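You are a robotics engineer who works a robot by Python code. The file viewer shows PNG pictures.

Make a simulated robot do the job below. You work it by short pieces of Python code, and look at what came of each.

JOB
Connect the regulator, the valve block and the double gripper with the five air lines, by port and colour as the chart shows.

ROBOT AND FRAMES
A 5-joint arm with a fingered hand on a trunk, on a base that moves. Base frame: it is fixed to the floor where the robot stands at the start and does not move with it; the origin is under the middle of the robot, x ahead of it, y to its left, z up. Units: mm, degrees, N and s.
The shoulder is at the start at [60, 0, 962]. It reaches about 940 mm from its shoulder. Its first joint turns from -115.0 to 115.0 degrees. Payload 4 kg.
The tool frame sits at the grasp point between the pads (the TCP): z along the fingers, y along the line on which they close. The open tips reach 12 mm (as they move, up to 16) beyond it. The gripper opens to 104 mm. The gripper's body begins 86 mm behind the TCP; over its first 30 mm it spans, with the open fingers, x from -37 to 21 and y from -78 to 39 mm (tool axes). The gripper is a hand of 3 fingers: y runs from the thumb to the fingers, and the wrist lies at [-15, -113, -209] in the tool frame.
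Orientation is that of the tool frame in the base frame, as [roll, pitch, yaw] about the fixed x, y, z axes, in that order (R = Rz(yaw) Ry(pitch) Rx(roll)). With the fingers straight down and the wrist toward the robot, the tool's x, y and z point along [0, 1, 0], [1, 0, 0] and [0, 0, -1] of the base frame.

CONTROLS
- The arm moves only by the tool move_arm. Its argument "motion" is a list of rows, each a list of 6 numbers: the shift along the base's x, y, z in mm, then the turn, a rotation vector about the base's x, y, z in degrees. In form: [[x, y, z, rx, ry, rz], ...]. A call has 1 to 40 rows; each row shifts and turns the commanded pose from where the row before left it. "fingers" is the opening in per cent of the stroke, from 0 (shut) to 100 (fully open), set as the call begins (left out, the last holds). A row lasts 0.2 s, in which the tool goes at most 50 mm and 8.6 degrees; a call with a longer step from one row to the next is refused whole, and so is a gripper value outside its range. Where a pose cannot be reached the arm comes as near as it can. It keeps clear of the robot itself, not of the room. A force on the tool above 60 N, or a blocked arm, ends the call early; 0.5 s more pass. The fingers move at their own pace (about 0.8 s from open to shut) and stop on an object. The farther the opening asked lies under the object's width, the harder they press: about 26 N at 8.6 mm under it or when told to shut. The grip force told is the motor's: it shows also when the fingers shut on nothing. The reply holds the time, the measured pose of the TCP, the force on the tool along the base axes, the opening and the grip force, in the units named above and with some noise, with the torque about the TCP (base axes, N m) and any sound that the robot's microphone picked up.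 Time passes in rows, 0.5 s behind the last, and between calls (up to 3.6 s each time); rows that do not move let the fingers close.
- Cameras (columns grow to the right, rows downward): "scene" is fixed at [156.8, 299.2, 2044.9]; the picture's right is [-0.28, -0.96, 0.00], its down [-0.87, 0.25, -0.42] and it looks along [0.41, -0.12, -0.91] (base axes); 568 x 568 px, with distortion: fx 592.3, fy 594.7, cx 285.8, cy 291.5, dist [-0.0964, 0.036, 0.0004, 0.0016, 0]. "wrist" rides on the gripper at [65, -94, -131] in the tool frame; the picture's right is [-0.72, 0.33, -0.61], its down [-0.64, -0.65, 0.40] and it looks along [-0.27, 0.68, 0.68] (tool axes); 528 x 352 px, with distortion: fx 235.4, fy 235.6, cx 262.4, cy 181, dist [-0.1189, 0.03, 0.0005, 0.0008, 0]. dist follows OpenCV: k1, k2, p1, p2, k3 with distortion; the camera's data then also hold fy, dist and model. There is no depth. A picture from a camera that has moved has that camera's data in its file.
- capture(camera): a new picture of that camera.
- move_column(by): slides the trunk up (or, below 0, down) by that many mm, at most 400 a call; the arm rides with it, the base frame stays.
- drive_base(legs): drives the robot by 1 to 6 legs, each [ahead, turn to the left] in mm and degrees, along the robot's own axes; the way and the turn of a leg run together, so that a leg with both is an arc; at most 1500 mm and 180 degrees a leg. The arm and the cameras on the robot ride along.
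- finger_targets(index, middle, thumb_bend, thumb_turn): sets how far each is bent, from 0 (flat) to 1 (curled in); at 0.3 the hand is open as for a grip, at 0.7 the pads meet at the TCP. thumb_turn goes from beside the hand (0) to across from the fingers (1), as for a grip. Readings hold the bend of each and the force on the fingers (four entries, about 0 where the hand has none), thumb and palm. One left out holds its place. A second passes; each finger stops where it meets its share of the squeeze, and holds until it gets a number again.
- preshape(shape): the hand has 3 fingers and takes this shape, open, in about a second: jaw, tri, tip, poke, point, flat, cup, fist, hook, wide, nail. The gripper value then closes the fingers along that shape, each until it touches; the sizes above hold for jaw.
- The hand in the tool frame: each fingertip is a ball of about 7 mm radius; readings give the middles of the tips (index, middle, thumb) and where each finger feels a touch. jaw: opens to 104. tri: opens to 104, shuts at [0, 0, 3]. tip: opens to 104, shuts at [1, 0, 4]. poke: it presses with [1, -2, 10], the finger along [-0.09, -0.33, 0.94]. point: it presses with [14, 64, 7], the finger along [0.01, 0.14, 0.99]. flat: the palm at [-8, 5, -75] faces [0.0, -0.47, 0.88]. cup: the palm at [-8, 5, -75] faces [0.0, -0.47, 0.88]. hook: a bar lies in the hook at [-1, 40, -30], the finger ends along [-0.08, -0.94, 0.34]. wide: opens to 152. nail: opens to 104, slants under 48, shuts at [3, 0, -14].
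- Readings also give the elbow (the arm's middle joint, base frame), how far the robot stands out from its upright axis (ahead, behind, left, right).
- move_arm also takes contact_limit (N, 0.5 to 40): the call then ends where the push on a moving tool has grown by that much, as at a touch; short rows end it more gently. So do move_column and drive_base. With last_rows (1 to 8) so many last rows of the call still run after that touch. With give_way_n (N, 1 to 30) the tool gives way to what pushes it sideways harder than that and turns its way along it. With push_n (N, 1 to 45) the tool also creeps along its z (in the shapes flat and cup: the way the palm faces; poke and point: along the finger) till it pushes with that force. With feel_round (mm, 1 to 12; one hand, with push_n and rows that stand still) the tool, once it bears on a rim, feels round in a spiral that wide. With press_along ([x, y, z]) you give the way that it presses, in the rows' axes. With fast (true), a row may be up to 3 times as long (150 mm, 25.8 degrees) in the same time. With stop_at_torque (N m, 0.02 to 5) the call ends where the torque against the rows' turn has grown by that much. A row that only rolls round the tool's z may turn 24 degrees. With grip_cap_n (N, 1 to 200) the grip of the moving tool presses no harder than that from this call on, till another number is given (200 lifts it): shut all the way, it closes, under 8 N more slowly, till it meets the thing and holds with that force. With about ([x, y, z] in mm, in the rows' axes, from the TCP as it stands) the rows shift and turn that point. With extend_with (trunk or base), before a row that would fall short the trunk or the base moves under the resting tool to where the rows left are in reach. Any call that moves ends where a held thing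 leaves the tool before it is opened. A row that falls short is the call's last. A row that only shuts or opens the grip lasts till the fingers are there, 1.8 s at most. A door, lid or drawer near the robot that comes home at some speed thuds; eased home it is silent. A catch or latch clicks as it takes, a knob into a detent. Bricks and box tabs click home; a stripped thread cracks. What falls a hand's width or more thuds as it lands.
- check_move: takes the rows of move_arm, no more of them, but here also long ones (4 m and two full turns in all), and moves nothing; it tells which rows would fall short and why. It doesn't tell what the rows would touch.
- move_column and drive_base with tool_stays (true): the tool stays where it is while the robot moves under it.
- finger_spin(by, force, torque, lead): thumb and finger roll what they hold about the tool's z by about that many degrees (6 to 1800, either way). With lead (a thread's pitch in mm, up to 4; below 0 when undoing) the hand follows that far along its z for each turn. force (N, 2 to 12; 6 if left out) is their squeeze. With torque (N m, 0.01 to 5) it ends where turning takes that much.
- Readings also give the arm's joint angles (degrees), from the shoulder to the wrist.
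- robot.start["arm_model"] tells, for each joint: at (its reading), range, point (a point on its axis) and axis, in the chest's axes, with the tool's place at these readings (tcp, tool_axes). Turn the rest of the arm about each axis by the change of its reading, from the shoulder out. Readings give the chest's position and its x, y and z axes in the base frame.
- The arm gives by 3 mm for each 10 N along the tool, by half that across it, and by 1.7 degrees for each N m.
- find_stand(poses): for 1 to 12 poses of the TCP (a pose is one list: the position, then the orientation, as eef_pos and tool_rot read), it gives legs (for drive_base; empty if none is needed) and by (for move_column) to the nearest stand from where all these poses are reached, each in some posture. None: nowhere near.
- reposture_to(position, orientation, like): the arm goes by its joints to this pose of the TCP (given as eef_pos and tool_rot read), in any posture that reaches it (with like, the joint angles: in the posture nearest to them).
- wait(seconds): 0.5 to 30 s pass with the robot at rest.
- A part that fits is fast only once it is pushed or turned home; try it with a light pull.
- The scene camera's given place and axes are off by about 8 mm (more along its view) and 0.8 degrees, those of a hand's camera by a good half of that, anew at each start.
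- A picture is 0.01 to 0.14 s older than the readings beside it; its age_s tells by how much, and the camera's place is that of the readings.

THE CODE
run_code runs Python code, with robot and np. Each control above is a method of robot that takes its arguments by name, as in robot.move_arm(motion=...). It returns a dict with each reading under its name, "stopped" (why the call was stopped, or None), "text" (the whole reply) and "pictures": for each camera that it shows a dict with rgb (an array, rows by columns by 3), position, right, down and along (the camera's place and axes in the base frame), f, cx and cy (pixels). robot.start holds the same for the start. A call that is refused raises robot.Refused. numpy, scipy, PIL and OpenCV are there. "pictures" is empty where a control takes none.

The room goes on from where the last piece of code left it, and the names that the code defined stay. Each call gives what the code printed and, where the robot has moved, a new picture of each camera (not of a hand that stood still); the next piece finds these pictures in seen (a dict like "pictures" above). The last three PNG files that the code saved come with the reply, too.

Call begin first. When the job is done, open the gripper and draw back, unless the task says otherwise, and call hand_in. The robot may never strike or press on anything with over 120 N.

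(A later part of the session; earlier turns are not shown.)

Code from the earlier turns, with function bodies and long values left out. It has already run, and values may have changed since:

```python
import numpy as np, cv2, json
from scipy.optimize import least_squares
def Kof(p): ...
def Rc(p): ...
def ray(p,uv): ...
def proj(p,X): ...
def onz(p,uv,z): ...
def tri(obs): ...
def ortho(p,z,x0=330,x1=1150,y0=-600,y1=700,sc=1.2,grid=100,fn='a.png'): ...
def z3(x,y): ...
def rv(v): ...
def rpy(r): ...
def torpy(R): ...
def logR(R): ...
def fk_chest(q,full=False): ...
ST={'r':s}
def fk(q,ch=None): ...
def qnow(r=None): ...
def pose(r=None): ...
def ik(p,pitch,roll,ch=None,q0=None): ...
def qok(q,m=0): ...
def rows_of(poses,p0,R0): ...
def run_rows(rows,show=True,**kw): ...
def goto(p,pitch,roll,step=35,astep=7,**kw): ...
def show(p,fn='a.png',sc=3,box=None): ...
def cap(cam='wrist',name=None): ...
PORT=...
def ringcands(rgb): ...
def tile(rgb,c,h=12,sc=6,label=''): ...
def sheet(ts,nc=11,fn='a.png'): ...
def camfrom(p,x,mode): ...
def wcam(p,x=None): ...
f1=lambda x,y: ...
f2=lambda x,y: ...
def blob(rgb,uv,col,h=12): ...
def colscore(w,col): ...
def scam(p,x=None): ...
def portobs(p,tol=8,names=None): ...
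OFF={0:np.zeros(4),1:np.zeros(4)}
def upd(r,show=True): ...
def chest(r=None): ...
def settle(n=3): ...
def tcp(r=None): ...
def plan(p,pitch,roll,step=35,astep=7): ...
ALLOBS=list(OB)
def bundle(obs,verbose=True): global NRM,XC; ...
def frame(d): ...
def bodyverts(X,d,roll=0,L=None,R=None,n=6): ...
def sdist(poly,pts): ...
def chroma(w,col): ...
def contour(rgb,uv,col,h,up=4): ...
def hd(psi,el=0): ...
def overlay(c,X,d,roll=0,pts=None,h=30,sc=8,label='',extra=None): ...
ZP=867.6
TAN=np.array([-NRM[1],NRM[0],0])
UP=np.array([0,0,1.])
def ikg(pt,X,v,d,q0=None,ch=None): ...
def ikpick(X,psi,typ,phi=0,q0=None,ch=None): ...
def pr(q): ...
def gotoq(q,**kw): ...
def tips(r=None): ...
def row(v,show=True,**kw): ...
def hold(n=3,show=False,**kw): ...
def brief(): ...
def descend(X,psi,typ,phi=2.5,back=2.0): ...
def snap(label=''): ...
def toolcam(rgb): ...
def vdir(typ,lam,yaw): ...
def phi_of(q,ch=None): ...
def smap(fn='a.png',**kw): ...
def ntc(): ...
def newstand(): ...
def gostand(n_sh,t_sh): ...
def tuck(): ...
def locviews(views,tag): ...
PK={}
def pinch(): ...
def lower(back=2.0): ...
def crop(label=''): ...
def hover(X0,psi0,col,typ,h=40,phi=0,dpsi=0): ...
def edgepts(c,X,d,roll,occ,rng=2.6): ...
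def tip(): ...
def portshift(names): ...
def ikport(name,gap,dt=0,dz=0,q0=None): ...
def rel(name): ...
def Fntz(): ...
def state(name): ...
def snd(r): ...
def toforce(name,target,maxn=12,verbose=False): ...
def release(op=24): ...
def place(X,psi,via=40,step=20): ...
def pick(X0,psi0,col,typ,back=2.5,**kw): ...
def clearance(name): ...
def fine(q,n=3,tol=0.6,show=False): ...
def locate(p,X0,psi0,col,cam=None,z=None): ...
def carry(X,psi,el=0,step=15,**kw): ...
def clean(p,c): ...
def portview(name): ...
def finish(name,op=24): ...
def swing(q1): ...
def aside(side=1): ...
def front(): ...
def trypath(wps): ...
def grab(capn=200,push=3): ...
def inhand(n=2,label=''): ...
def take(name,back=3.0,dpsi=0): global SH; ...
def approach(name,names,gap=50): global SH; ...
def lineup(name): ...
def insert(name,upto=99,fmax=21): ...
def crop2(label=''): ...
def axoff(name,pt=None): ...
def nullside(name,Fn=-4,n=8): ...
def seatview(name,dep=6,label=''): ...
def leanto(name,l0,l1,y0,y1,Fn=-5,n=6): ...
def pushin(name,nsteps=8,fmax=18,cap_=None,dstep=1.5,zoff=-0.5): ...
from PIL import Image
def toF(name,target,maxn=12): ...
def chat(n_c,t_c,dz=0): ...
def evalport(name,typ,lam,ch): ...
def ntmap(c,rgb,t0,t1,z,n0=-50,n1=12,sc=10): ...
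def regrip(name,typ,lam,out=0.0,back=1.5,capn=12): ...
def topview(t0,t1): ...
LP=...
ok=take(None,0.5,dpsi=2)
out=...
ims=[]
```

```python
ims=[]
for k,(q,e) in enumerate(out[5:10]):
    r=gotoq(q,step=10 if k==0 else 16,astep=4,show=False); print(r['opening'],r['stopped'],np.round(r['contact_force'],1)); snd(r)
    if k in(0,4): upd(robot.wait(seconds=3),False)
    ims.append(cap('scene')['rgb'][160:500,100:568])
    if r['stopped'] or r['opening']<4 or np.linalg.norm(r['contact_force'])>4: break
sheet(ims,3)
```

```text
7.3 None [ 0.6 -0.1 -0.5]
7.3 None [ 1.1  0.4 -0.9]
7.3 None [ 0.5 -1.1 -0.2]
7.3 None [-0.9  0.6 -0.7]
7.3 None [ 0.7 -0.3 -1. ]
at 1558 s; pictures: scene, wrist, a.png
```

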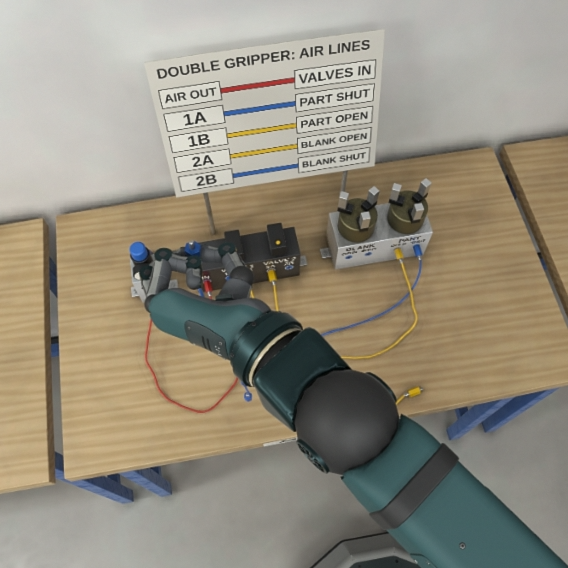

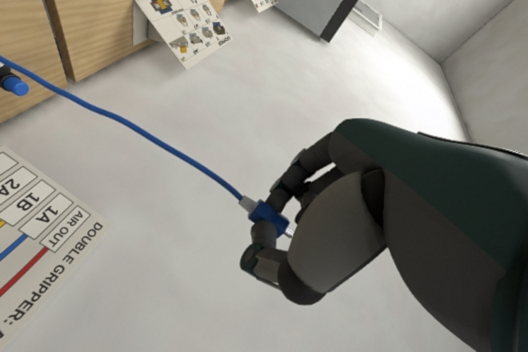

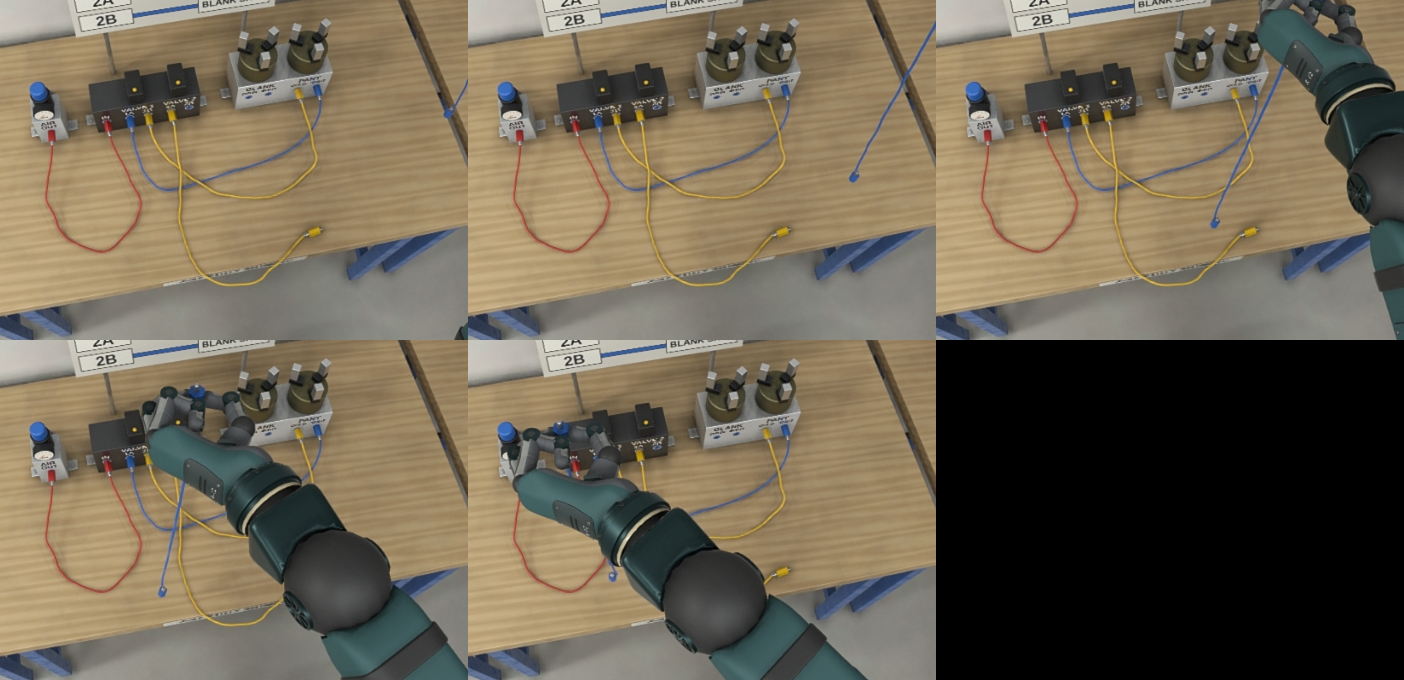

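```python
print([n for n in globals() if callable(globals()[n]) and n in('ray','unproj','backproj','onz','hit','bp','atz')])
def bpz(c,uv,z):
    r=least_squares(lambda x:proj(c,np.r_[x,z])[0]-np.array(uv,float),[450,200]); return r.x
def blueblob(p,uv,rad=25):
    im=p['rgb'].astype(int); m=(im[...,2]>im[...,0]+50)&(im[...,2]>im[...,1]+25)
    yy,xx=np.nonzero(m); k=(np.hypot(xx-uv[0],yy-uv[1])<rad)
    m2=np.zeros(m.shape,np.uint8); m2[yy[k],xx[k]]=1; d=cv2.distanceTransform(m2,cv2.DIST_L2,3); y,x=np.unravel_index(np.argmax(cv2.GaussianBlur(d,(0,0),1.5)),d.shape); return x,y
for i in range(8):
    upd(robot.wait(seconds=0.6),False); p=cap('scene'); uv=blueblob(p,(248,397)); print(uv,bpz(scam(p),uv,965).round())
```

```text
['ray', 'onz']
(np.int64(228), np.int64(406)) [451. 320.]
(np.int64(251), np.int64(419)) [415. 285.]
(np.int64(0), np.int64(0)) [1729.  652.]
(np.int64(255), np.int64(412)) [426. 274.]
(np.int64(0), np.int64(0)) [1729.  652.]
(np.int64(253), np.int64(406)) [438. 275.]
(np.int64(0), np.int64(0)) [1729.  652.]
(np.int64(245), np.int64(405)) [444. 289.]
at 1567 s; pictures: scene, wrist
```

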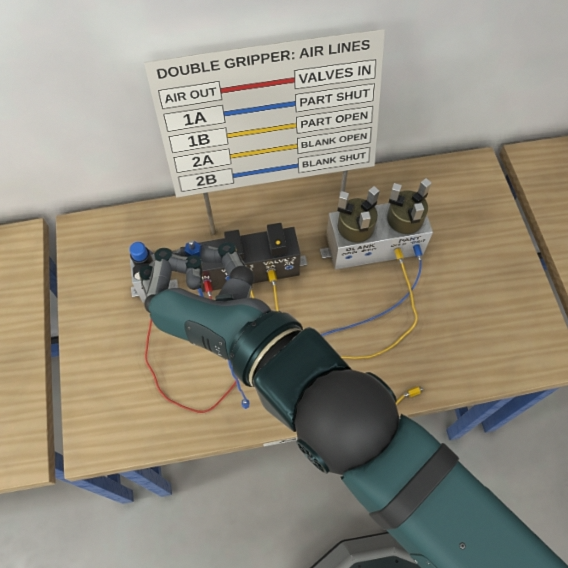

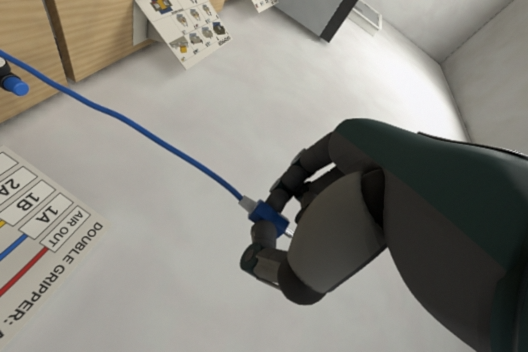

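```python
carry([452,335,1525],-90,89,step=5); upd(robot.wait(seconds=30),False); upd(robot.wait(seconds=20),False)
for i in range(6):
    upd(robot.wait(seconds=0.5),False); p=cap('scene'); uv=blueblob(p,(225,405),45); print(uv,bpz(scam(p),uv,930).round())
```

```text
[-37.  -7. 100.   7. -83.] phi 0 open 7.2 None
(np.int64(221), np.int64(418)) [442. 339.]
(np.int64(221), np.int64(418)) [442. 339.]
(np.int64(221), np.int64(418)) [442. 339.]
(np.int64(221), np.int64(418)) [442. 339.]
(np.int64(221), np.int64(418)) [442. 339.]
(np.int64(221), np.int64(419)) [440. 340.]
at 1626 s; pictures: scene, wrist
```

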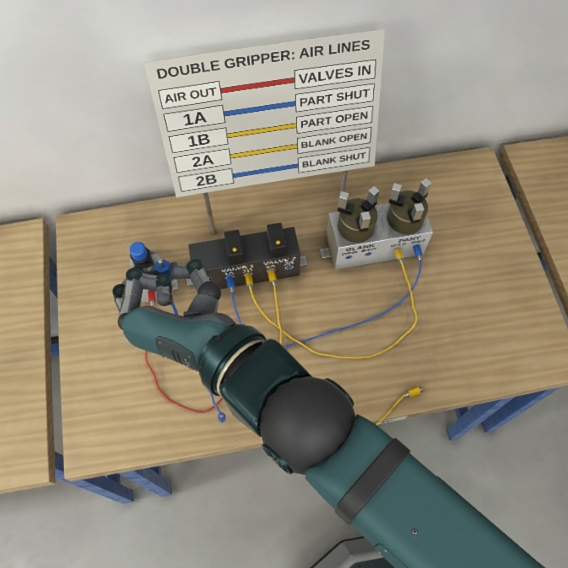

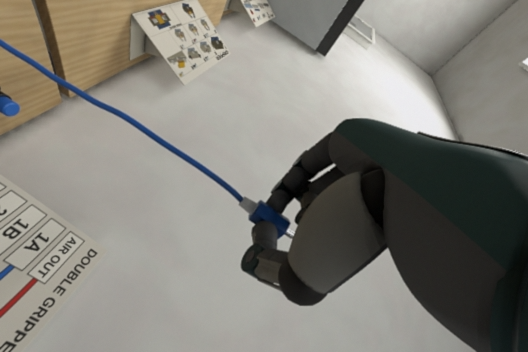

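```python
LP2=[([458,335,1494],-90,89),([458,305,1480],-90,87),([458,250,1448],-90,85),([456,140,1360],-90,75),([455,0,1225],-92,60),([455,-135,1085],-100,42)]
out=trypath(LP2); ims=[]
for k,(q,e) in enumerate(out):
    assert e<0.5
    r=gotoq(q,step=5 if k<2 else 12,astep=4,show=False); print(r['opening'],r['stopped'],np.round(r['contact_force'],1)); snd(r)
    ims.append(cap('scene')['rgb'][260:500,120:568])
    if r['stopped'] or r['opening']<4 or np.linalg.norm(r['contact_force'])>4: break
sheet(ims,3)
```

```text
[458, 335, 1494] -90 89 [-37.  -6. 104.   2. -83.] pitch 100 e 0.0
[458, 305, 1480] -90 87 [-34.  -9. 109.  -1. -81.] pitch 99 e 0.0
[458, 250, 1448] -90 85 [-29. -11. 117.  -7. -79.] pitch 99 e 0.0
[456, 140, 1360] -90 75 [-17. -12. 132. -22. -69.] pitch 98 e 0.0
[455, 0, 1225] -92 60 [ -1.   2. 138. -35. -53.] pitch 105 e 0.0
[455, -135, 1085] -100 42 [ 15.  24. 129. -34. -36.] pitch 118 e 0.0
7.3 None [ 1.3  0.2 -0.5]
7.2 None [ 1.  -0.2  0.1]
7.2 None [ 0.1  0.2 -0.6]
7.2 None [-0.1  1.4  0.2]
7.2 None [ 1.1  0.6 -0.2]
7.3 None [ 0.  -0.2  0.4]
at 1642 s; pictures: scene, wrist, a.png
```

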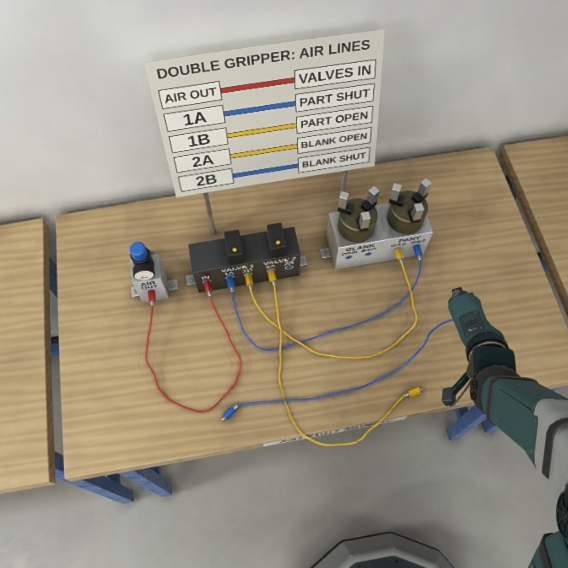

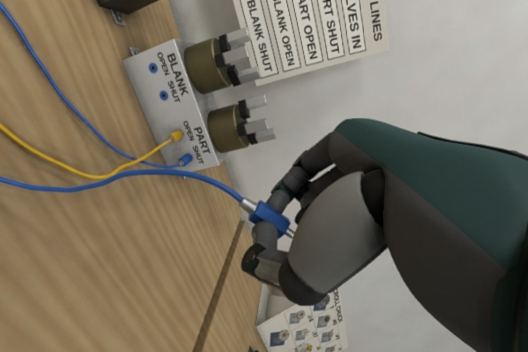

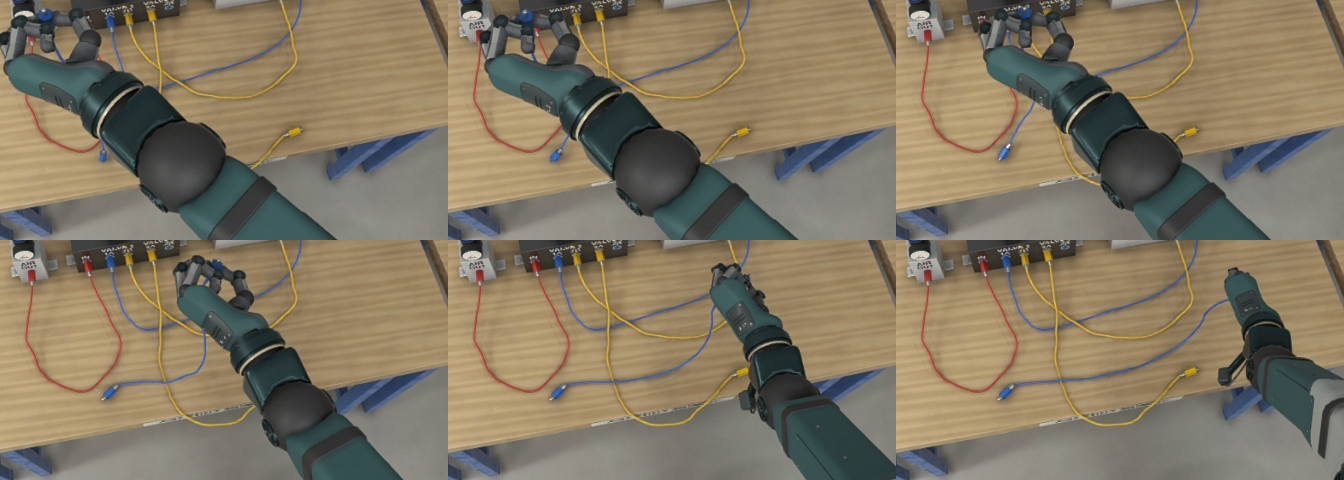

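```python
LP3=[([462,-235,975],-110,22),([468,-295,915],-118,10)]
out=trypath(LP3); ims=[]
for k,(q,e) in enumerate(out):
    assert e<0.5
    r=gotoq(q,step=10,astep=4,show=False); print(r['opening'],r['stopped'],np.round(r['contact_force'],1)); snd(r)
p=smap(x0=300,x1=760,y1=480,sc=1.5)
for ps in (-110,-120,-130): print(ps,ikpick(np.array([470,-315,ZP]),ps,'B',0,q0=qnow()))
```

```text
[462, -235, 975] -110 22 [ 24.  43. 103.  -4. -16.] pitch 142 e 0.0
[468, -295, 915] -118 10 [29. 78. 37. 67. -2.] pitch 182 e 0.0
7.3 None [-0.4  0.4 -0.1]
7.3 None [-1.4  0.  -0.1]
-110 (array([ 29.63,  63.01,  85.49,  -7.59, -21.91]), 1.840616650149179e-13, 13.59631189311332)
-120 (array([30.2 , 63.15, 84.6 , -5.18, -9.92]), 2.8281225192059597e-13, 5.995784422402925)
-130 (array([30.71, 63.16, 84.88, -5.07,  1.98]), 2.1668472752220644e-13, -1.2020837803171225)
at 1649 s; pictures: scene, wrist, a.png
```

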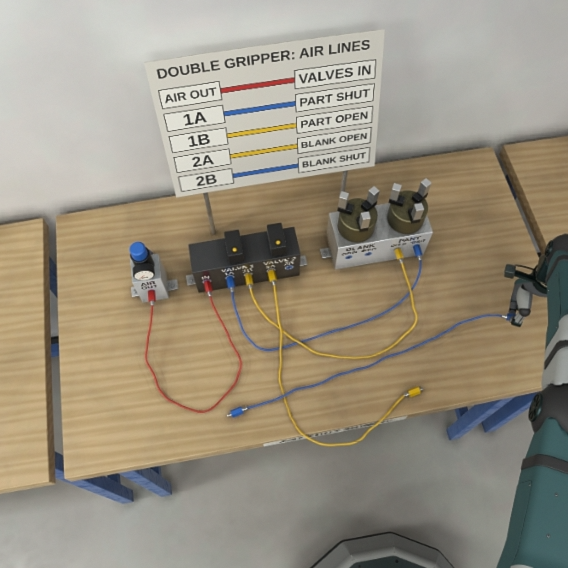

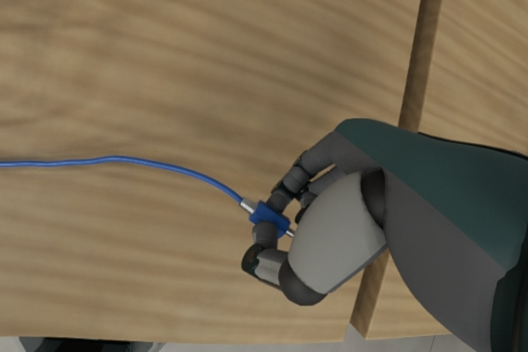

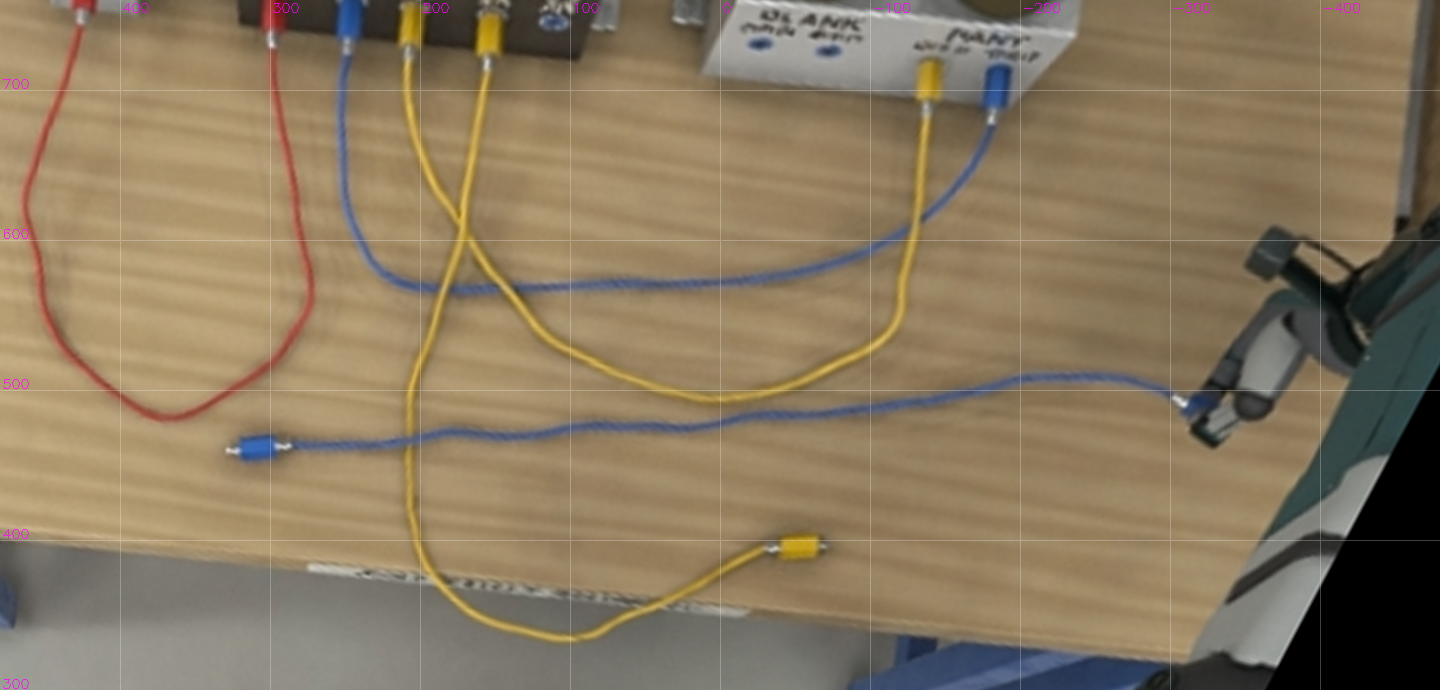

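```python
place([462,-300],-125,via=45,step=10); settle(1); pw=cap(); Image.fromarray(pw['rgb']).save('w.png')
aside(-1); p=smap(x0=300,x1=760,y1=480,sc=1.5)
```

```text
place lam 1.9316339568055934 held -12.102999197601154 dz 4.823291528397161
open 31.3 grip 0.0 ff [0.1, 0.0, 0.0, 0.0, 0.0, 0.0] tips [  2.2  23.3 -13.1   2.2 -23.4 -15.9] touch None F [ 0.01 -0.19 -0.02]
at 1665 s; pictures: scene, wrist, w.png, a.png
```

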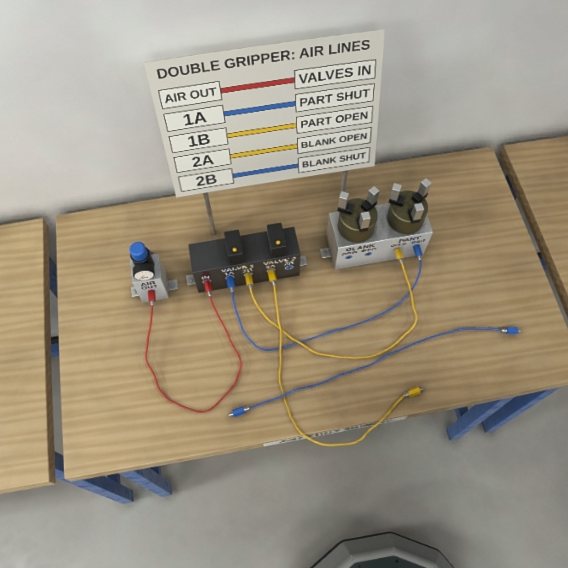

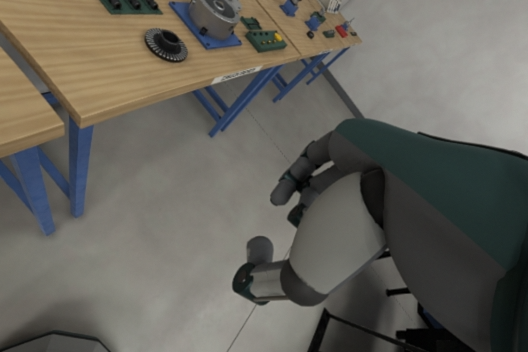

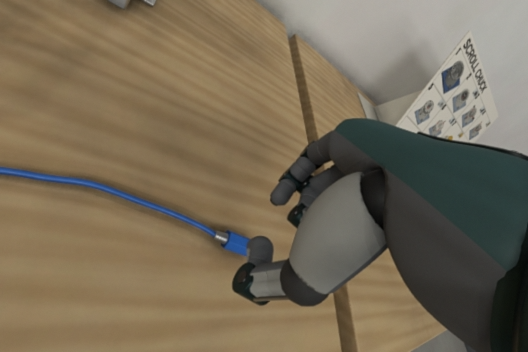

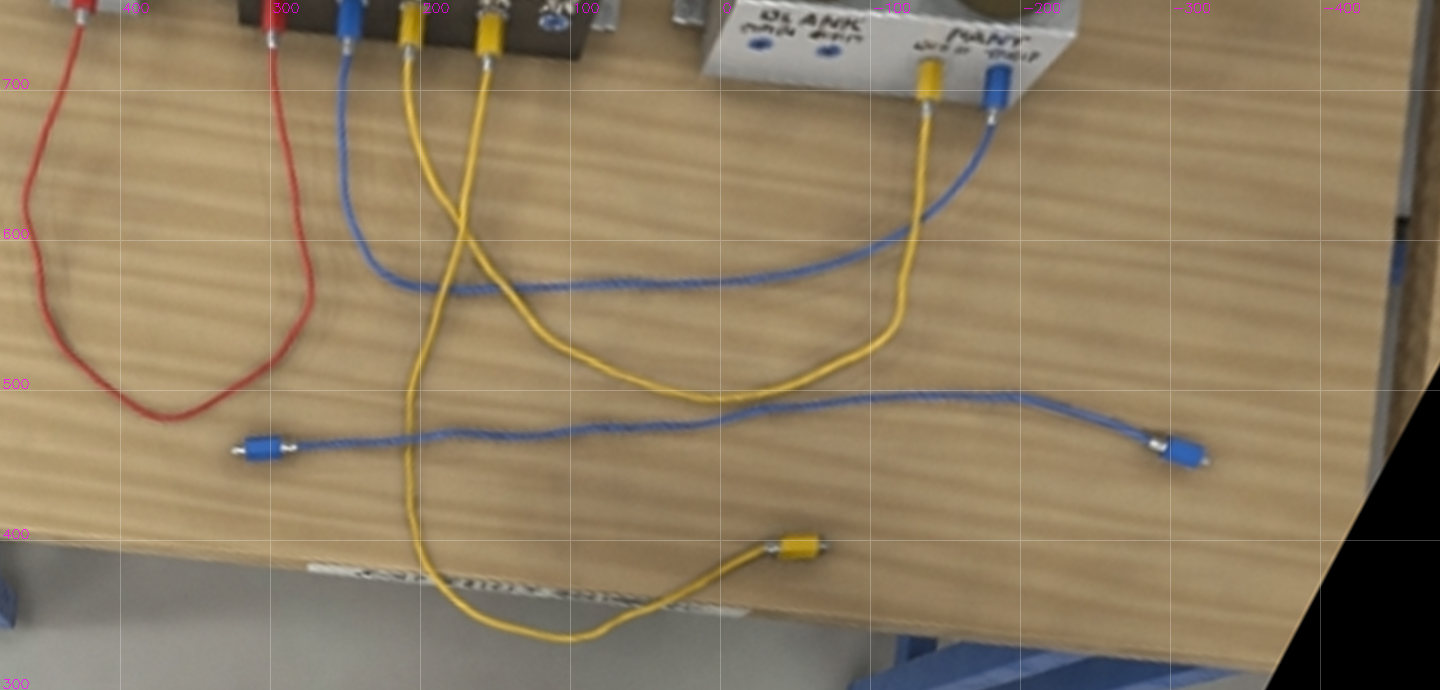

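```python
front(); gostand(90,112)
locviews([([600,0,990],140,10),([620,50,980],138,10)],'s%d_'%ST['stand']); bundle(ALLOBS,False); print(OFF[ST['stand']], ntc())
goto([540,180,1030],145,0,show=False)
hover([461,305],94,'b','A'); sheet(PK['t'],1)
c0,R0=chest(); n0,t0_,h0=ntc(); print(evalport('2B','A',20,chest()))
```

```text
t 1678.5 p [ 371.68   82.47 1169.06] F [-0.4, 0.0, -1.0] open 31.3 0.1 q [ -0.1  -5.8 133.3  15.6   0. ] stop: None
t 1680.4 p [ 520.96   60.6  1170.7 ] F [0.6, 0.1, 0.2] open 31.3 0.1 q [  0.   -5.8 133.3  15.6   0. ] stop: None
n,t,heading (np.float64(31.800735729594688), np.float64(110.8578579108236), np.float64(-7.290604711048601))
s12_0 [('2B', [1.1, -0.0]), ('g1', [0.7, 0.2]), ('g2', [0.9, 0.3])]
s12_1 [('2B', [1.2, 1.2])]
[-0.32 -0.51 -0.16  0.13] (np.float64(30.541040845109837), np.float64(109.00526106391439), np.float64(-7.166194644396797))
plug [459.54 303.83 867.6 ] psi 93.4 lam 18.3 [-33.15  51.96 135.99 -48.63  28.74] 2.556698454564797e-13
(array([ -7.,  53.,  93.,  17., 109.]), 0.0, 'ydir t,z', np.float64(-0.76), np.float64(-0.65), {'cam': [4.0, -17.0, 162.0], 'wrist': [-98.0, -33.0, 209.0], 'thenar': [-10.0, -14.0, 59.0], 'pip': [-20.0, -50.0, -6.0], 'mid': [-40.0, -16.0, 3.0], 'body': [-76.0, -39.0, 42.0], 'body3': [-76.0, -68.0, 17.0]})
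at 1693 s; pictures: scene, wrist, a.png
```

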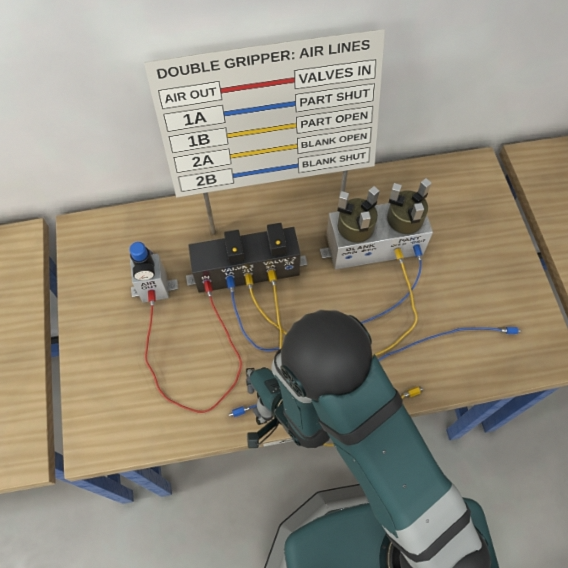

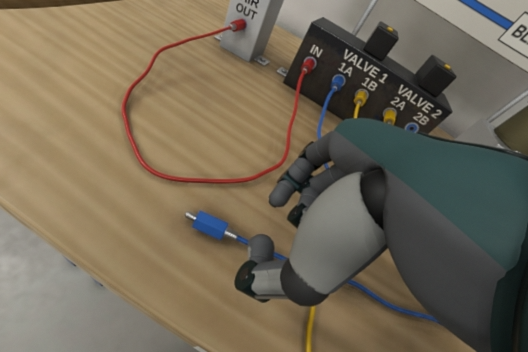

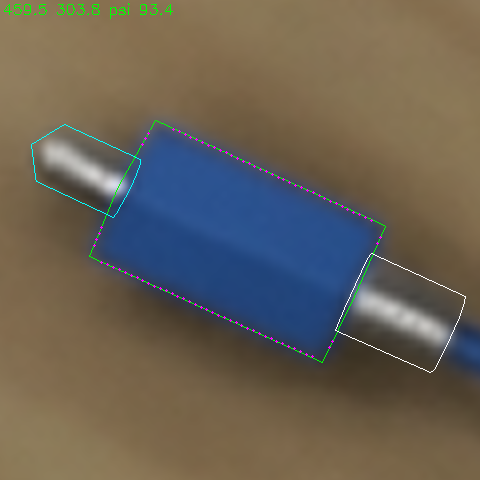

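```python
ok=take('2B',3.0,dpsi=-3); print(ok)
```

```text
fine err [-0.2  0.4 -0.2]
fine err [ 0.6 -0.1 -0.1]
open 28.5 grip 0.0 ff [0.4, 0.1, 0.0, 0.0, 3.0, 0.0] tips [  2.2  19.7 -13.7   1.8 -22.3 -14.8] touch [[-2.0, 17.1, -8.5], None, [-2.5, -24.3, -8.0]] F [0.07 0.17 3.21]
pinch-G [-0.8   0.1   0.83] None
open 11.0 grip 4.9 ff [5.2, 0.0, 0.0, 0.0, 7.4, 0.1] tips [  2.9  10.4 -13.8   3.2 -16.2 -15.4] touch [[2.8, 4.2, -14.8], None, [1.6, -14.1, -11.2]] F [-0.82 -1.12  3.44]
open 7.4 grip 11.8 ff [12.9, 0.0, 0.0, 0.0, 12.0, 0.1] tips [  2.8   9.7 -13.1   3.  -13.7 -15. ] touch [[2.7, 5.5, -14.3], None, [2.8, -10.1, -12.2]] F [ 0.27 -0.05  0.  ]
in hand (from bench) [  4.46  -0.19 -12.98] [ 0.93 -0.05  0.36]
inhand [  4.01  -1.98 -11.57  18.5   -0.68  53.3 ] n 62 cost 0.01 tip [24.78 -2.24 -4.62]
2B [ -7.04  54.18  91.38  20.1  108.13] 7.125712539026412e-12 phi 40.1
   cam [ 11. -15. 161.]   wrist [-89. -31. 211.]   thenar [ -6. -12.  58.]   pip [-17. -49.  -7.]   mid [-37. -15.   3.]   body [-72. -38.  43.]   body2 [-56. -47.   7.]   body3 [-73. -68.  18.]
True
at 1711 s; pictures: scene, wrist, a.png
```

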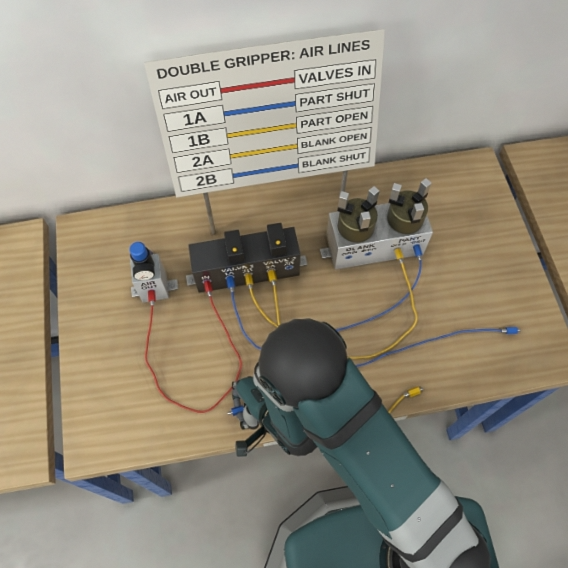

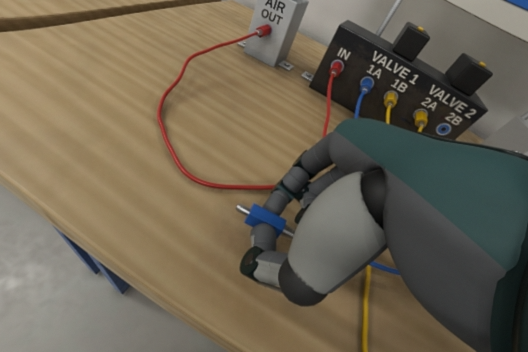

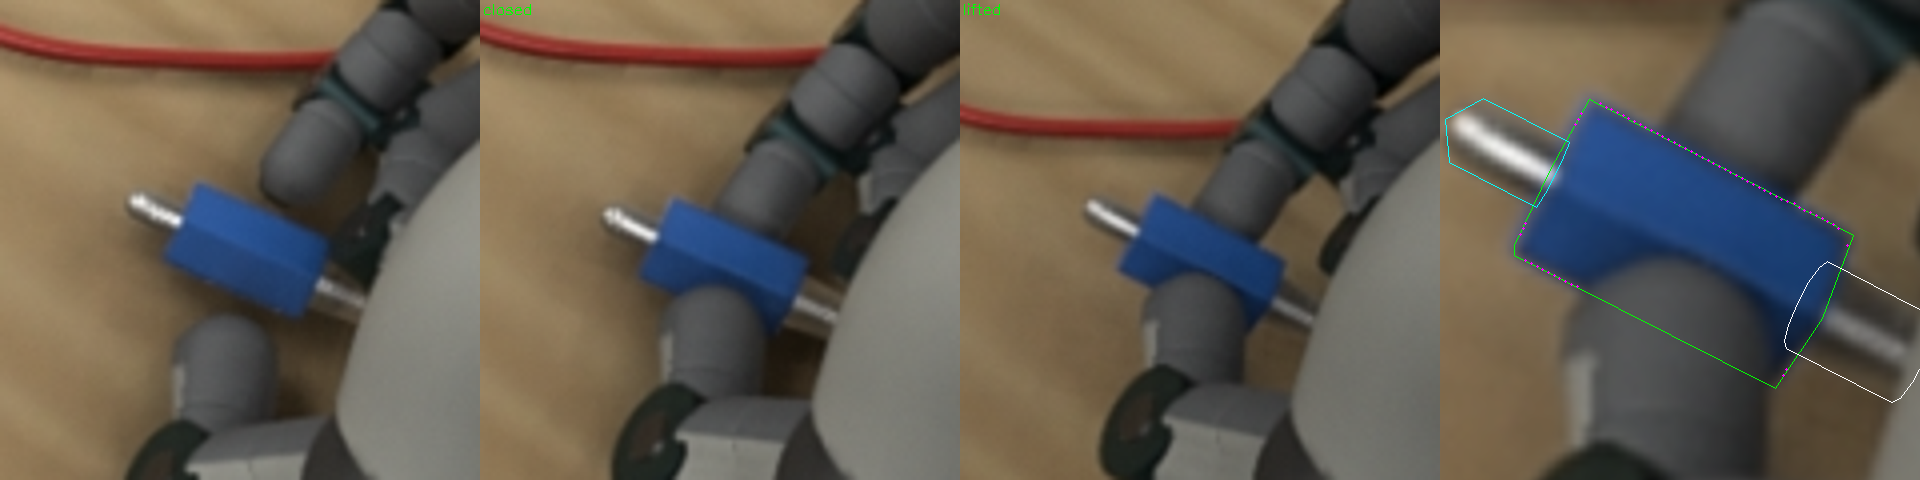

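```python
wps=[([495,293,925],76,5),([555,255,975],52,12),([615,195,1000],22,12),([635,145,965],0,6),([640,126,925],-6,0)]
out=trypath(wps); ims=[]
for (q,e) in out:
    assert e<0.5
    r=gotoq(q,step=12,astep=4,show=False); print(r['opening'],r['stopped']); ims.append(cap('scene')['rgb'][220:480,150:560])
t=inhand(); s_=portshift(['2B']); sheet(ims,3); Image.fromarray(np.clip(t*1.5,0,255).astype(np.uint8)).save('b.png')
```

```text
[495, 293, 925] 76 5 [-29.  39. 134. -26.  46.] pitch 147 e 0.0
[555, 255, 975] 52 12 [-22.  32. 131. -16.  64.] pitch 147 e 0.0
[615, 195, 1000] 22 12 [-15.  32. 122.  -1.  87.] pitch 153 e 0.0
[635, 145, 965] 0 6 [-10.  38. 115.   6. 104.] pitch 160 e 0.0
[640, 126, 925] -6 0 [ -8.  45. 109.  12. 109.] pitch 166 e 0.0
7.4 None
7.4 None
7.3 None
7.3 None
7.3 None
inhand [  4.02  -1.98 -11.76  20.19  -0.49  50.45] n 60 cost 0.06 tip [24.57 -2.16 -4.2 ]
ports ['2B'] shift n,t,z [-1.33 -0.37 -0.09]
at 1720 s; pictures: scene, wrist, a.png, b.png
```

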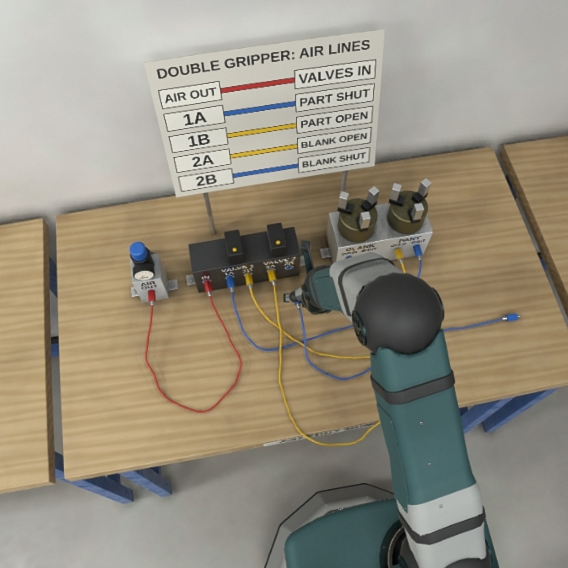

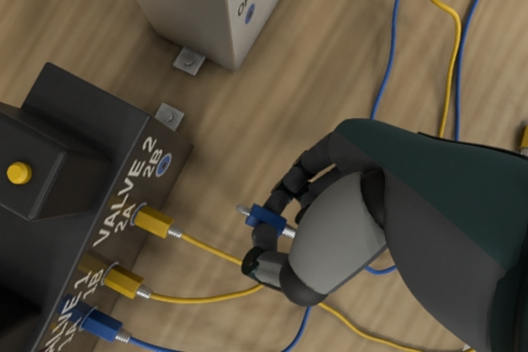

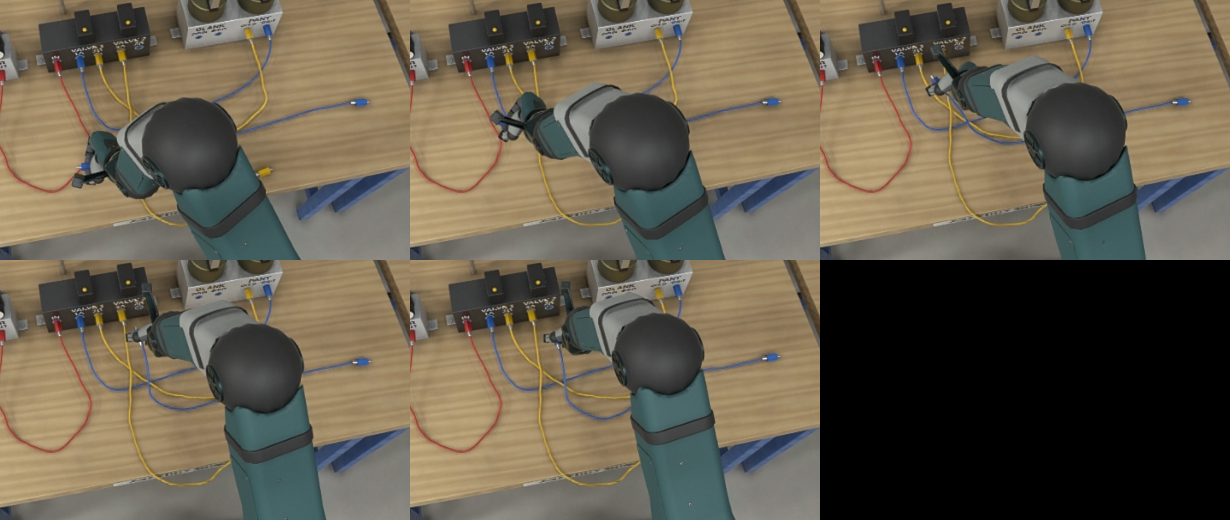

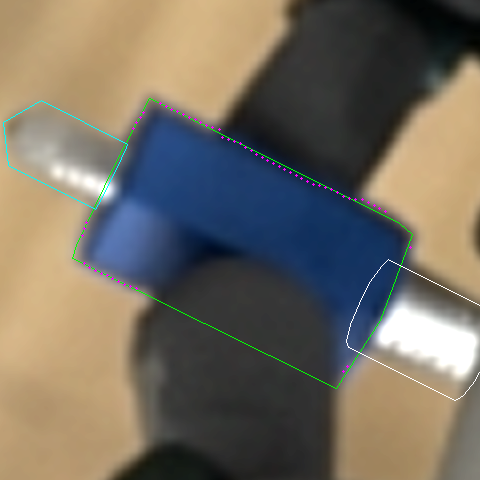

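```python
SH=s_.copy(); clearance('2B'); lineup('2B'); PK['t'].append(crop('gap4')); sheet([np.clip(x*1.5,0,255).astype(np.uint8) for x in PK['t']],2)
```

```text
2B [ -7.07  53.76  92.98  17.49 109.16] 8.73763979473996e-12 phi 40.6
   cam [  6. -17. 161.]   wrist [-96. -32. 208.]   thenar [ -9. -13.  58.]   pip [-19. -49.  -7.]   mid [-39. -15.   2.]   body [-75. -38.  41.]   body2 [-58. -47.   5.]   body3 [-76. -67.  16.]
fine err [ 0.3 -0.4  0.3]
fine err [-0.1 -0.6 -0.1]
rel [-3.92 -0.68 -0.19 -0.18  0.01] F [ 0.03 -0.01 -0.19] open 7.6 grip 11.1 ff [12.0, 0.0, 0.1, 0.0, 12.0, 0.0] None []
at 1730 s; pictures: scene, wrist, a.png
```

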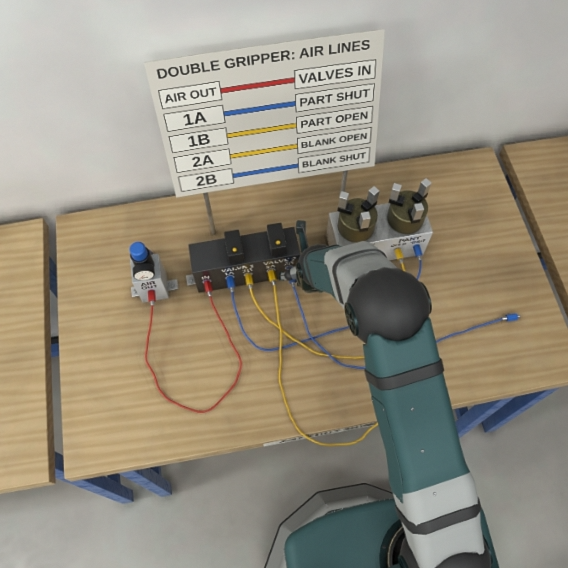

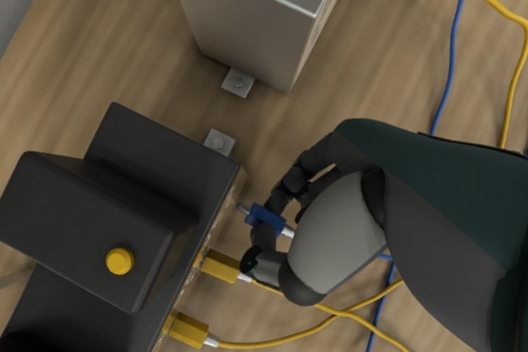

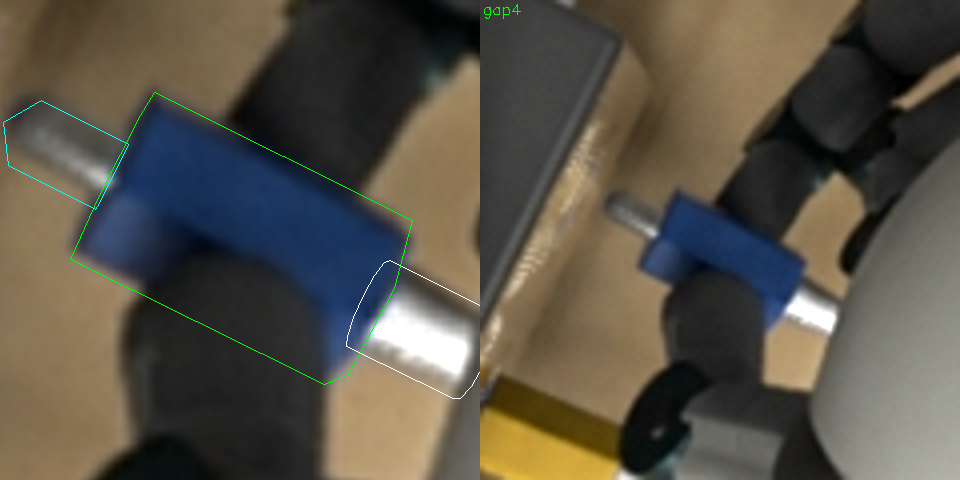

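```python
sn=insert('2B'); print(sn); sheet([np.clip(x*1.5,0,255).astype(np.uint8) for x in PK['t']],3)
```

```text
[-1.4  0.6  1. ] [ 0.3 -0.2 -0.2] 12 mid 0.0 palm 0.0 
[ 0.3 -0.2  0.7] [0.1 0.2 0.1] 12 mid 0.0 palm 0.1 
[ 1.9 -0.   0.5] [-0.   0.1 -0.3] 12 mid 0.1 palm 0.0 
[ 1.6 -0.  -1. ] [-1.7 -0.1 -1.1] 20 mid 0.1 palm 0.0 
[ 3.5  0.4 -0.8] [-3.5  1.  -1.3] 26 mid 0.0 palm 0.0 
[ 4.9  0.4 -1.6] [-5.9  0.5 -1.4] 26 mid 0.0 palm 0.0 
[ 6.2  0.5 -0.6] [-7.  -0.2 -2. ] 26 mid 0.0 palm 0.0 
[ 6.6  0.8 -0.9] [-10.4   1.   -1.1] 26 mid 0.0 palm 0.1 
[ 7.5  0.9 -1.3] [-12.8   2.2   0.1] 26 mid 0.1 palm 0.1 
[ 8.7  2.  -1.1] [-16.6   1.1   0.2] 26 mid 0.0 palm 0.0 
[ 9.5  0.9 -1.8] [-17.3   1.5   0.8] 26 mid 0.0 palm 0.0 
[10.5  2.1 -1.3] [-18.7  -0.8  -0.2] 26 mid 0.0 palm 0.0 
[10.6  1.4 -1.7] [-20.5   1.2  -1.6] 26 mid 0.0 palm 0.0 
[11.8  0.3 -3.6] [-23.1   3.7   0.5] 26 mid 0.1 palm 0.1 
False
at 1752 s; pictures: scene, wrist, a.png
```

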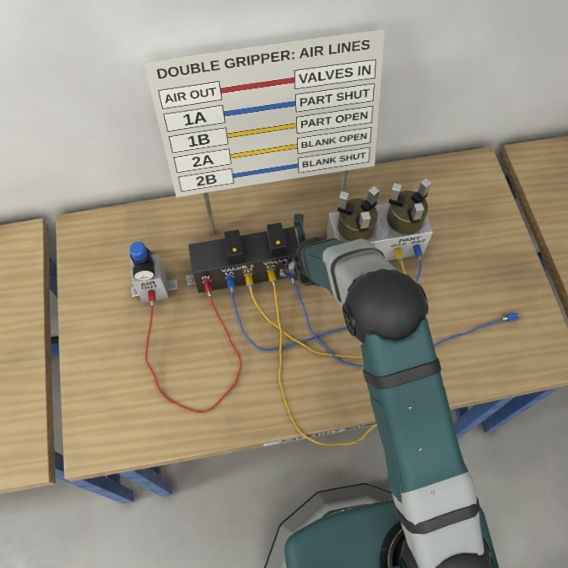

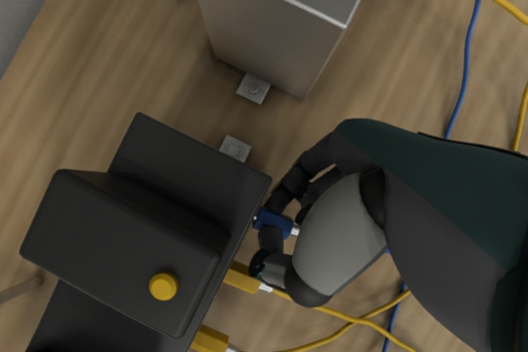

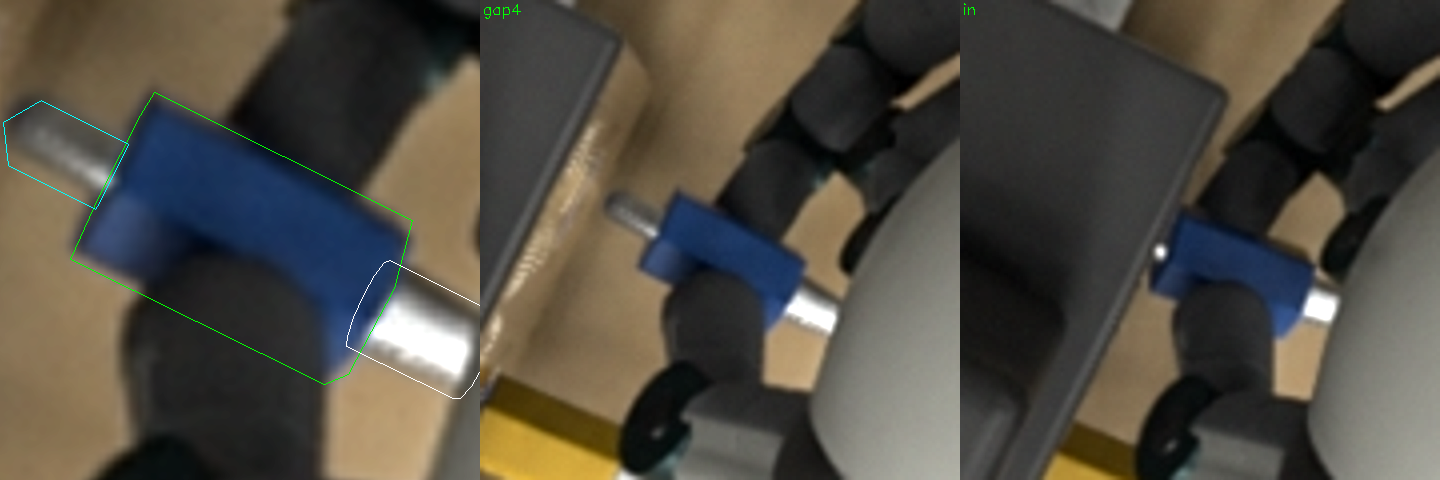

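```python
def angview(name,label=''):
    p=cap(); c=wcam(p); rgb=np.clip(p['rgb']*1.8,0,255).astype(np.uint8); t=PORT[name]@TAN
    im=ntmap(c,rgb,t+22,t-22,910,n0=-45,n1=5,sc=8); im[::4,im.shape[1]//2]=[255,0,255]; cv2.putText(im,label,(4,14),0,0.5,(0,255,0),1); return im
ts=[angview('2B','23N')]
toforce('2B',-8); ts.append(angview('2B','8N'))
sheet(ts,2)
```

```text
rel [ 9.04  1.25 -2.29 -0.08 -0.24] F [-8.65 -2.05 -1.24] open 6.4 grip 26.2 ff [25.0, 0.0, 0.0, 0.0, 24.4, 0.1] None []
at 1757 s; pictures: scene, wrist, a.png
```

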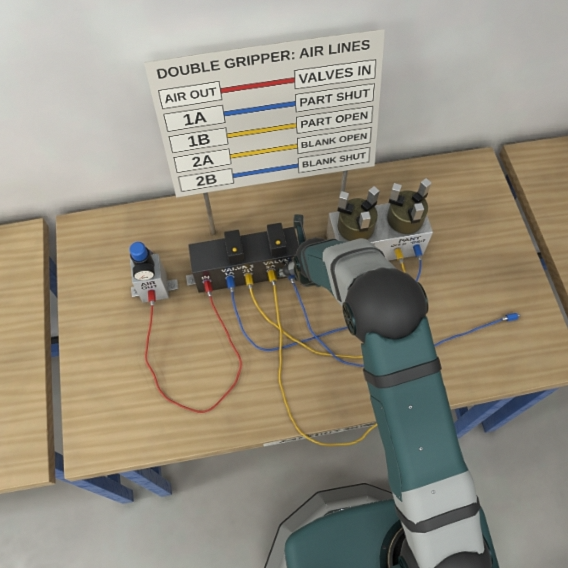

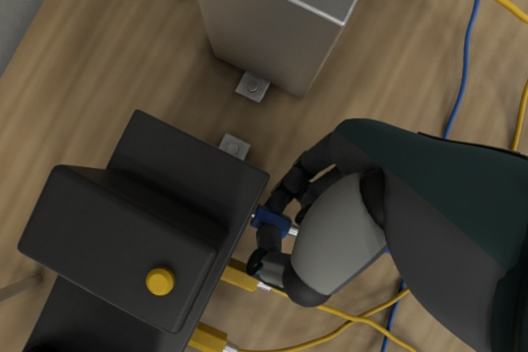

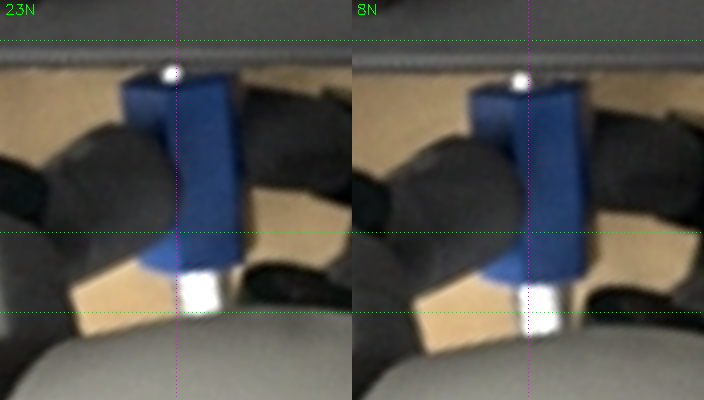

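```python
toforce('2B',-4.5); hold(5,fingers=0,grip_cap_n=10); hold(3); state('2B'); brief(); ts=[angview('2B','cap10')]
for i in range(3):
    e=rel('2B'); d=np.clip(np.array([0.8,0.3])-e[1:3],-1.2,1.2)*0.7; dn=np.clip((Fntz()[0]+4.5)*0.3,-1,1)
    run_rows([list((NRM*dn+TAN*d[0]+UP*d[1])/2)+[0,0,0]]*2,show=False); snd(hold(3)); state('2B'); ts.append(angview('2B',str(i)))
sheet(ts,4)
```

```text
rel [10.52  0.88 -2.51 -0.07 -0.14] F [-5.26  1.59  1.23] open 6.4 grip 25.9 ff [24.3, 0.0, 0.0, 0.1, 27.2, 0.0] None []
rel [11.02  1.63 -1.5   0.01 -0.05] F [-3.54 -0.63  1.01] open 7.2 grip 10.2 ff [12.5, 0.0, 0.1, 0.0, 13.2, 0.2] None []
open 7.2 grip 10.2 ff [12.5, 0.0, 0.1, 0.0, 13.2, 0.2] tips [  3.5   9.7 -12.9   0.6 -12.9 -16.2] touch [[3.6, 6.1, -13.9], None, [-0.1, -8.7, -15.0]] F [-3.59 -0.25  1.01]
rel [11.02  0.67 -2.14 -0.08 -0.15] F [-4.76 -0.6   1.2 ] open 7.2 grip 10.0 ff [12.2, 0.0, 0.1, 0.0, 13.3, 0.1] None []
rel [10.86  1.39 -1.81 -0.09 -0.17] F [-3.44 -1.51 -0.96] open 7.4 grip 10.6 ff [12.6, 0.0, 0.0, 0.1, 11.0, 0.0] None []
rel [10.63  1.37 -1.36 -0.09 -0.17] F [-3.19 -1.39 -1.58] open 7.4 grip 10.0 ff [12.5, 0.0, 0.1, 0.0, 10.5, 0.0] None []
at 1764 s; pictures: scene, wrist, a.png
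```

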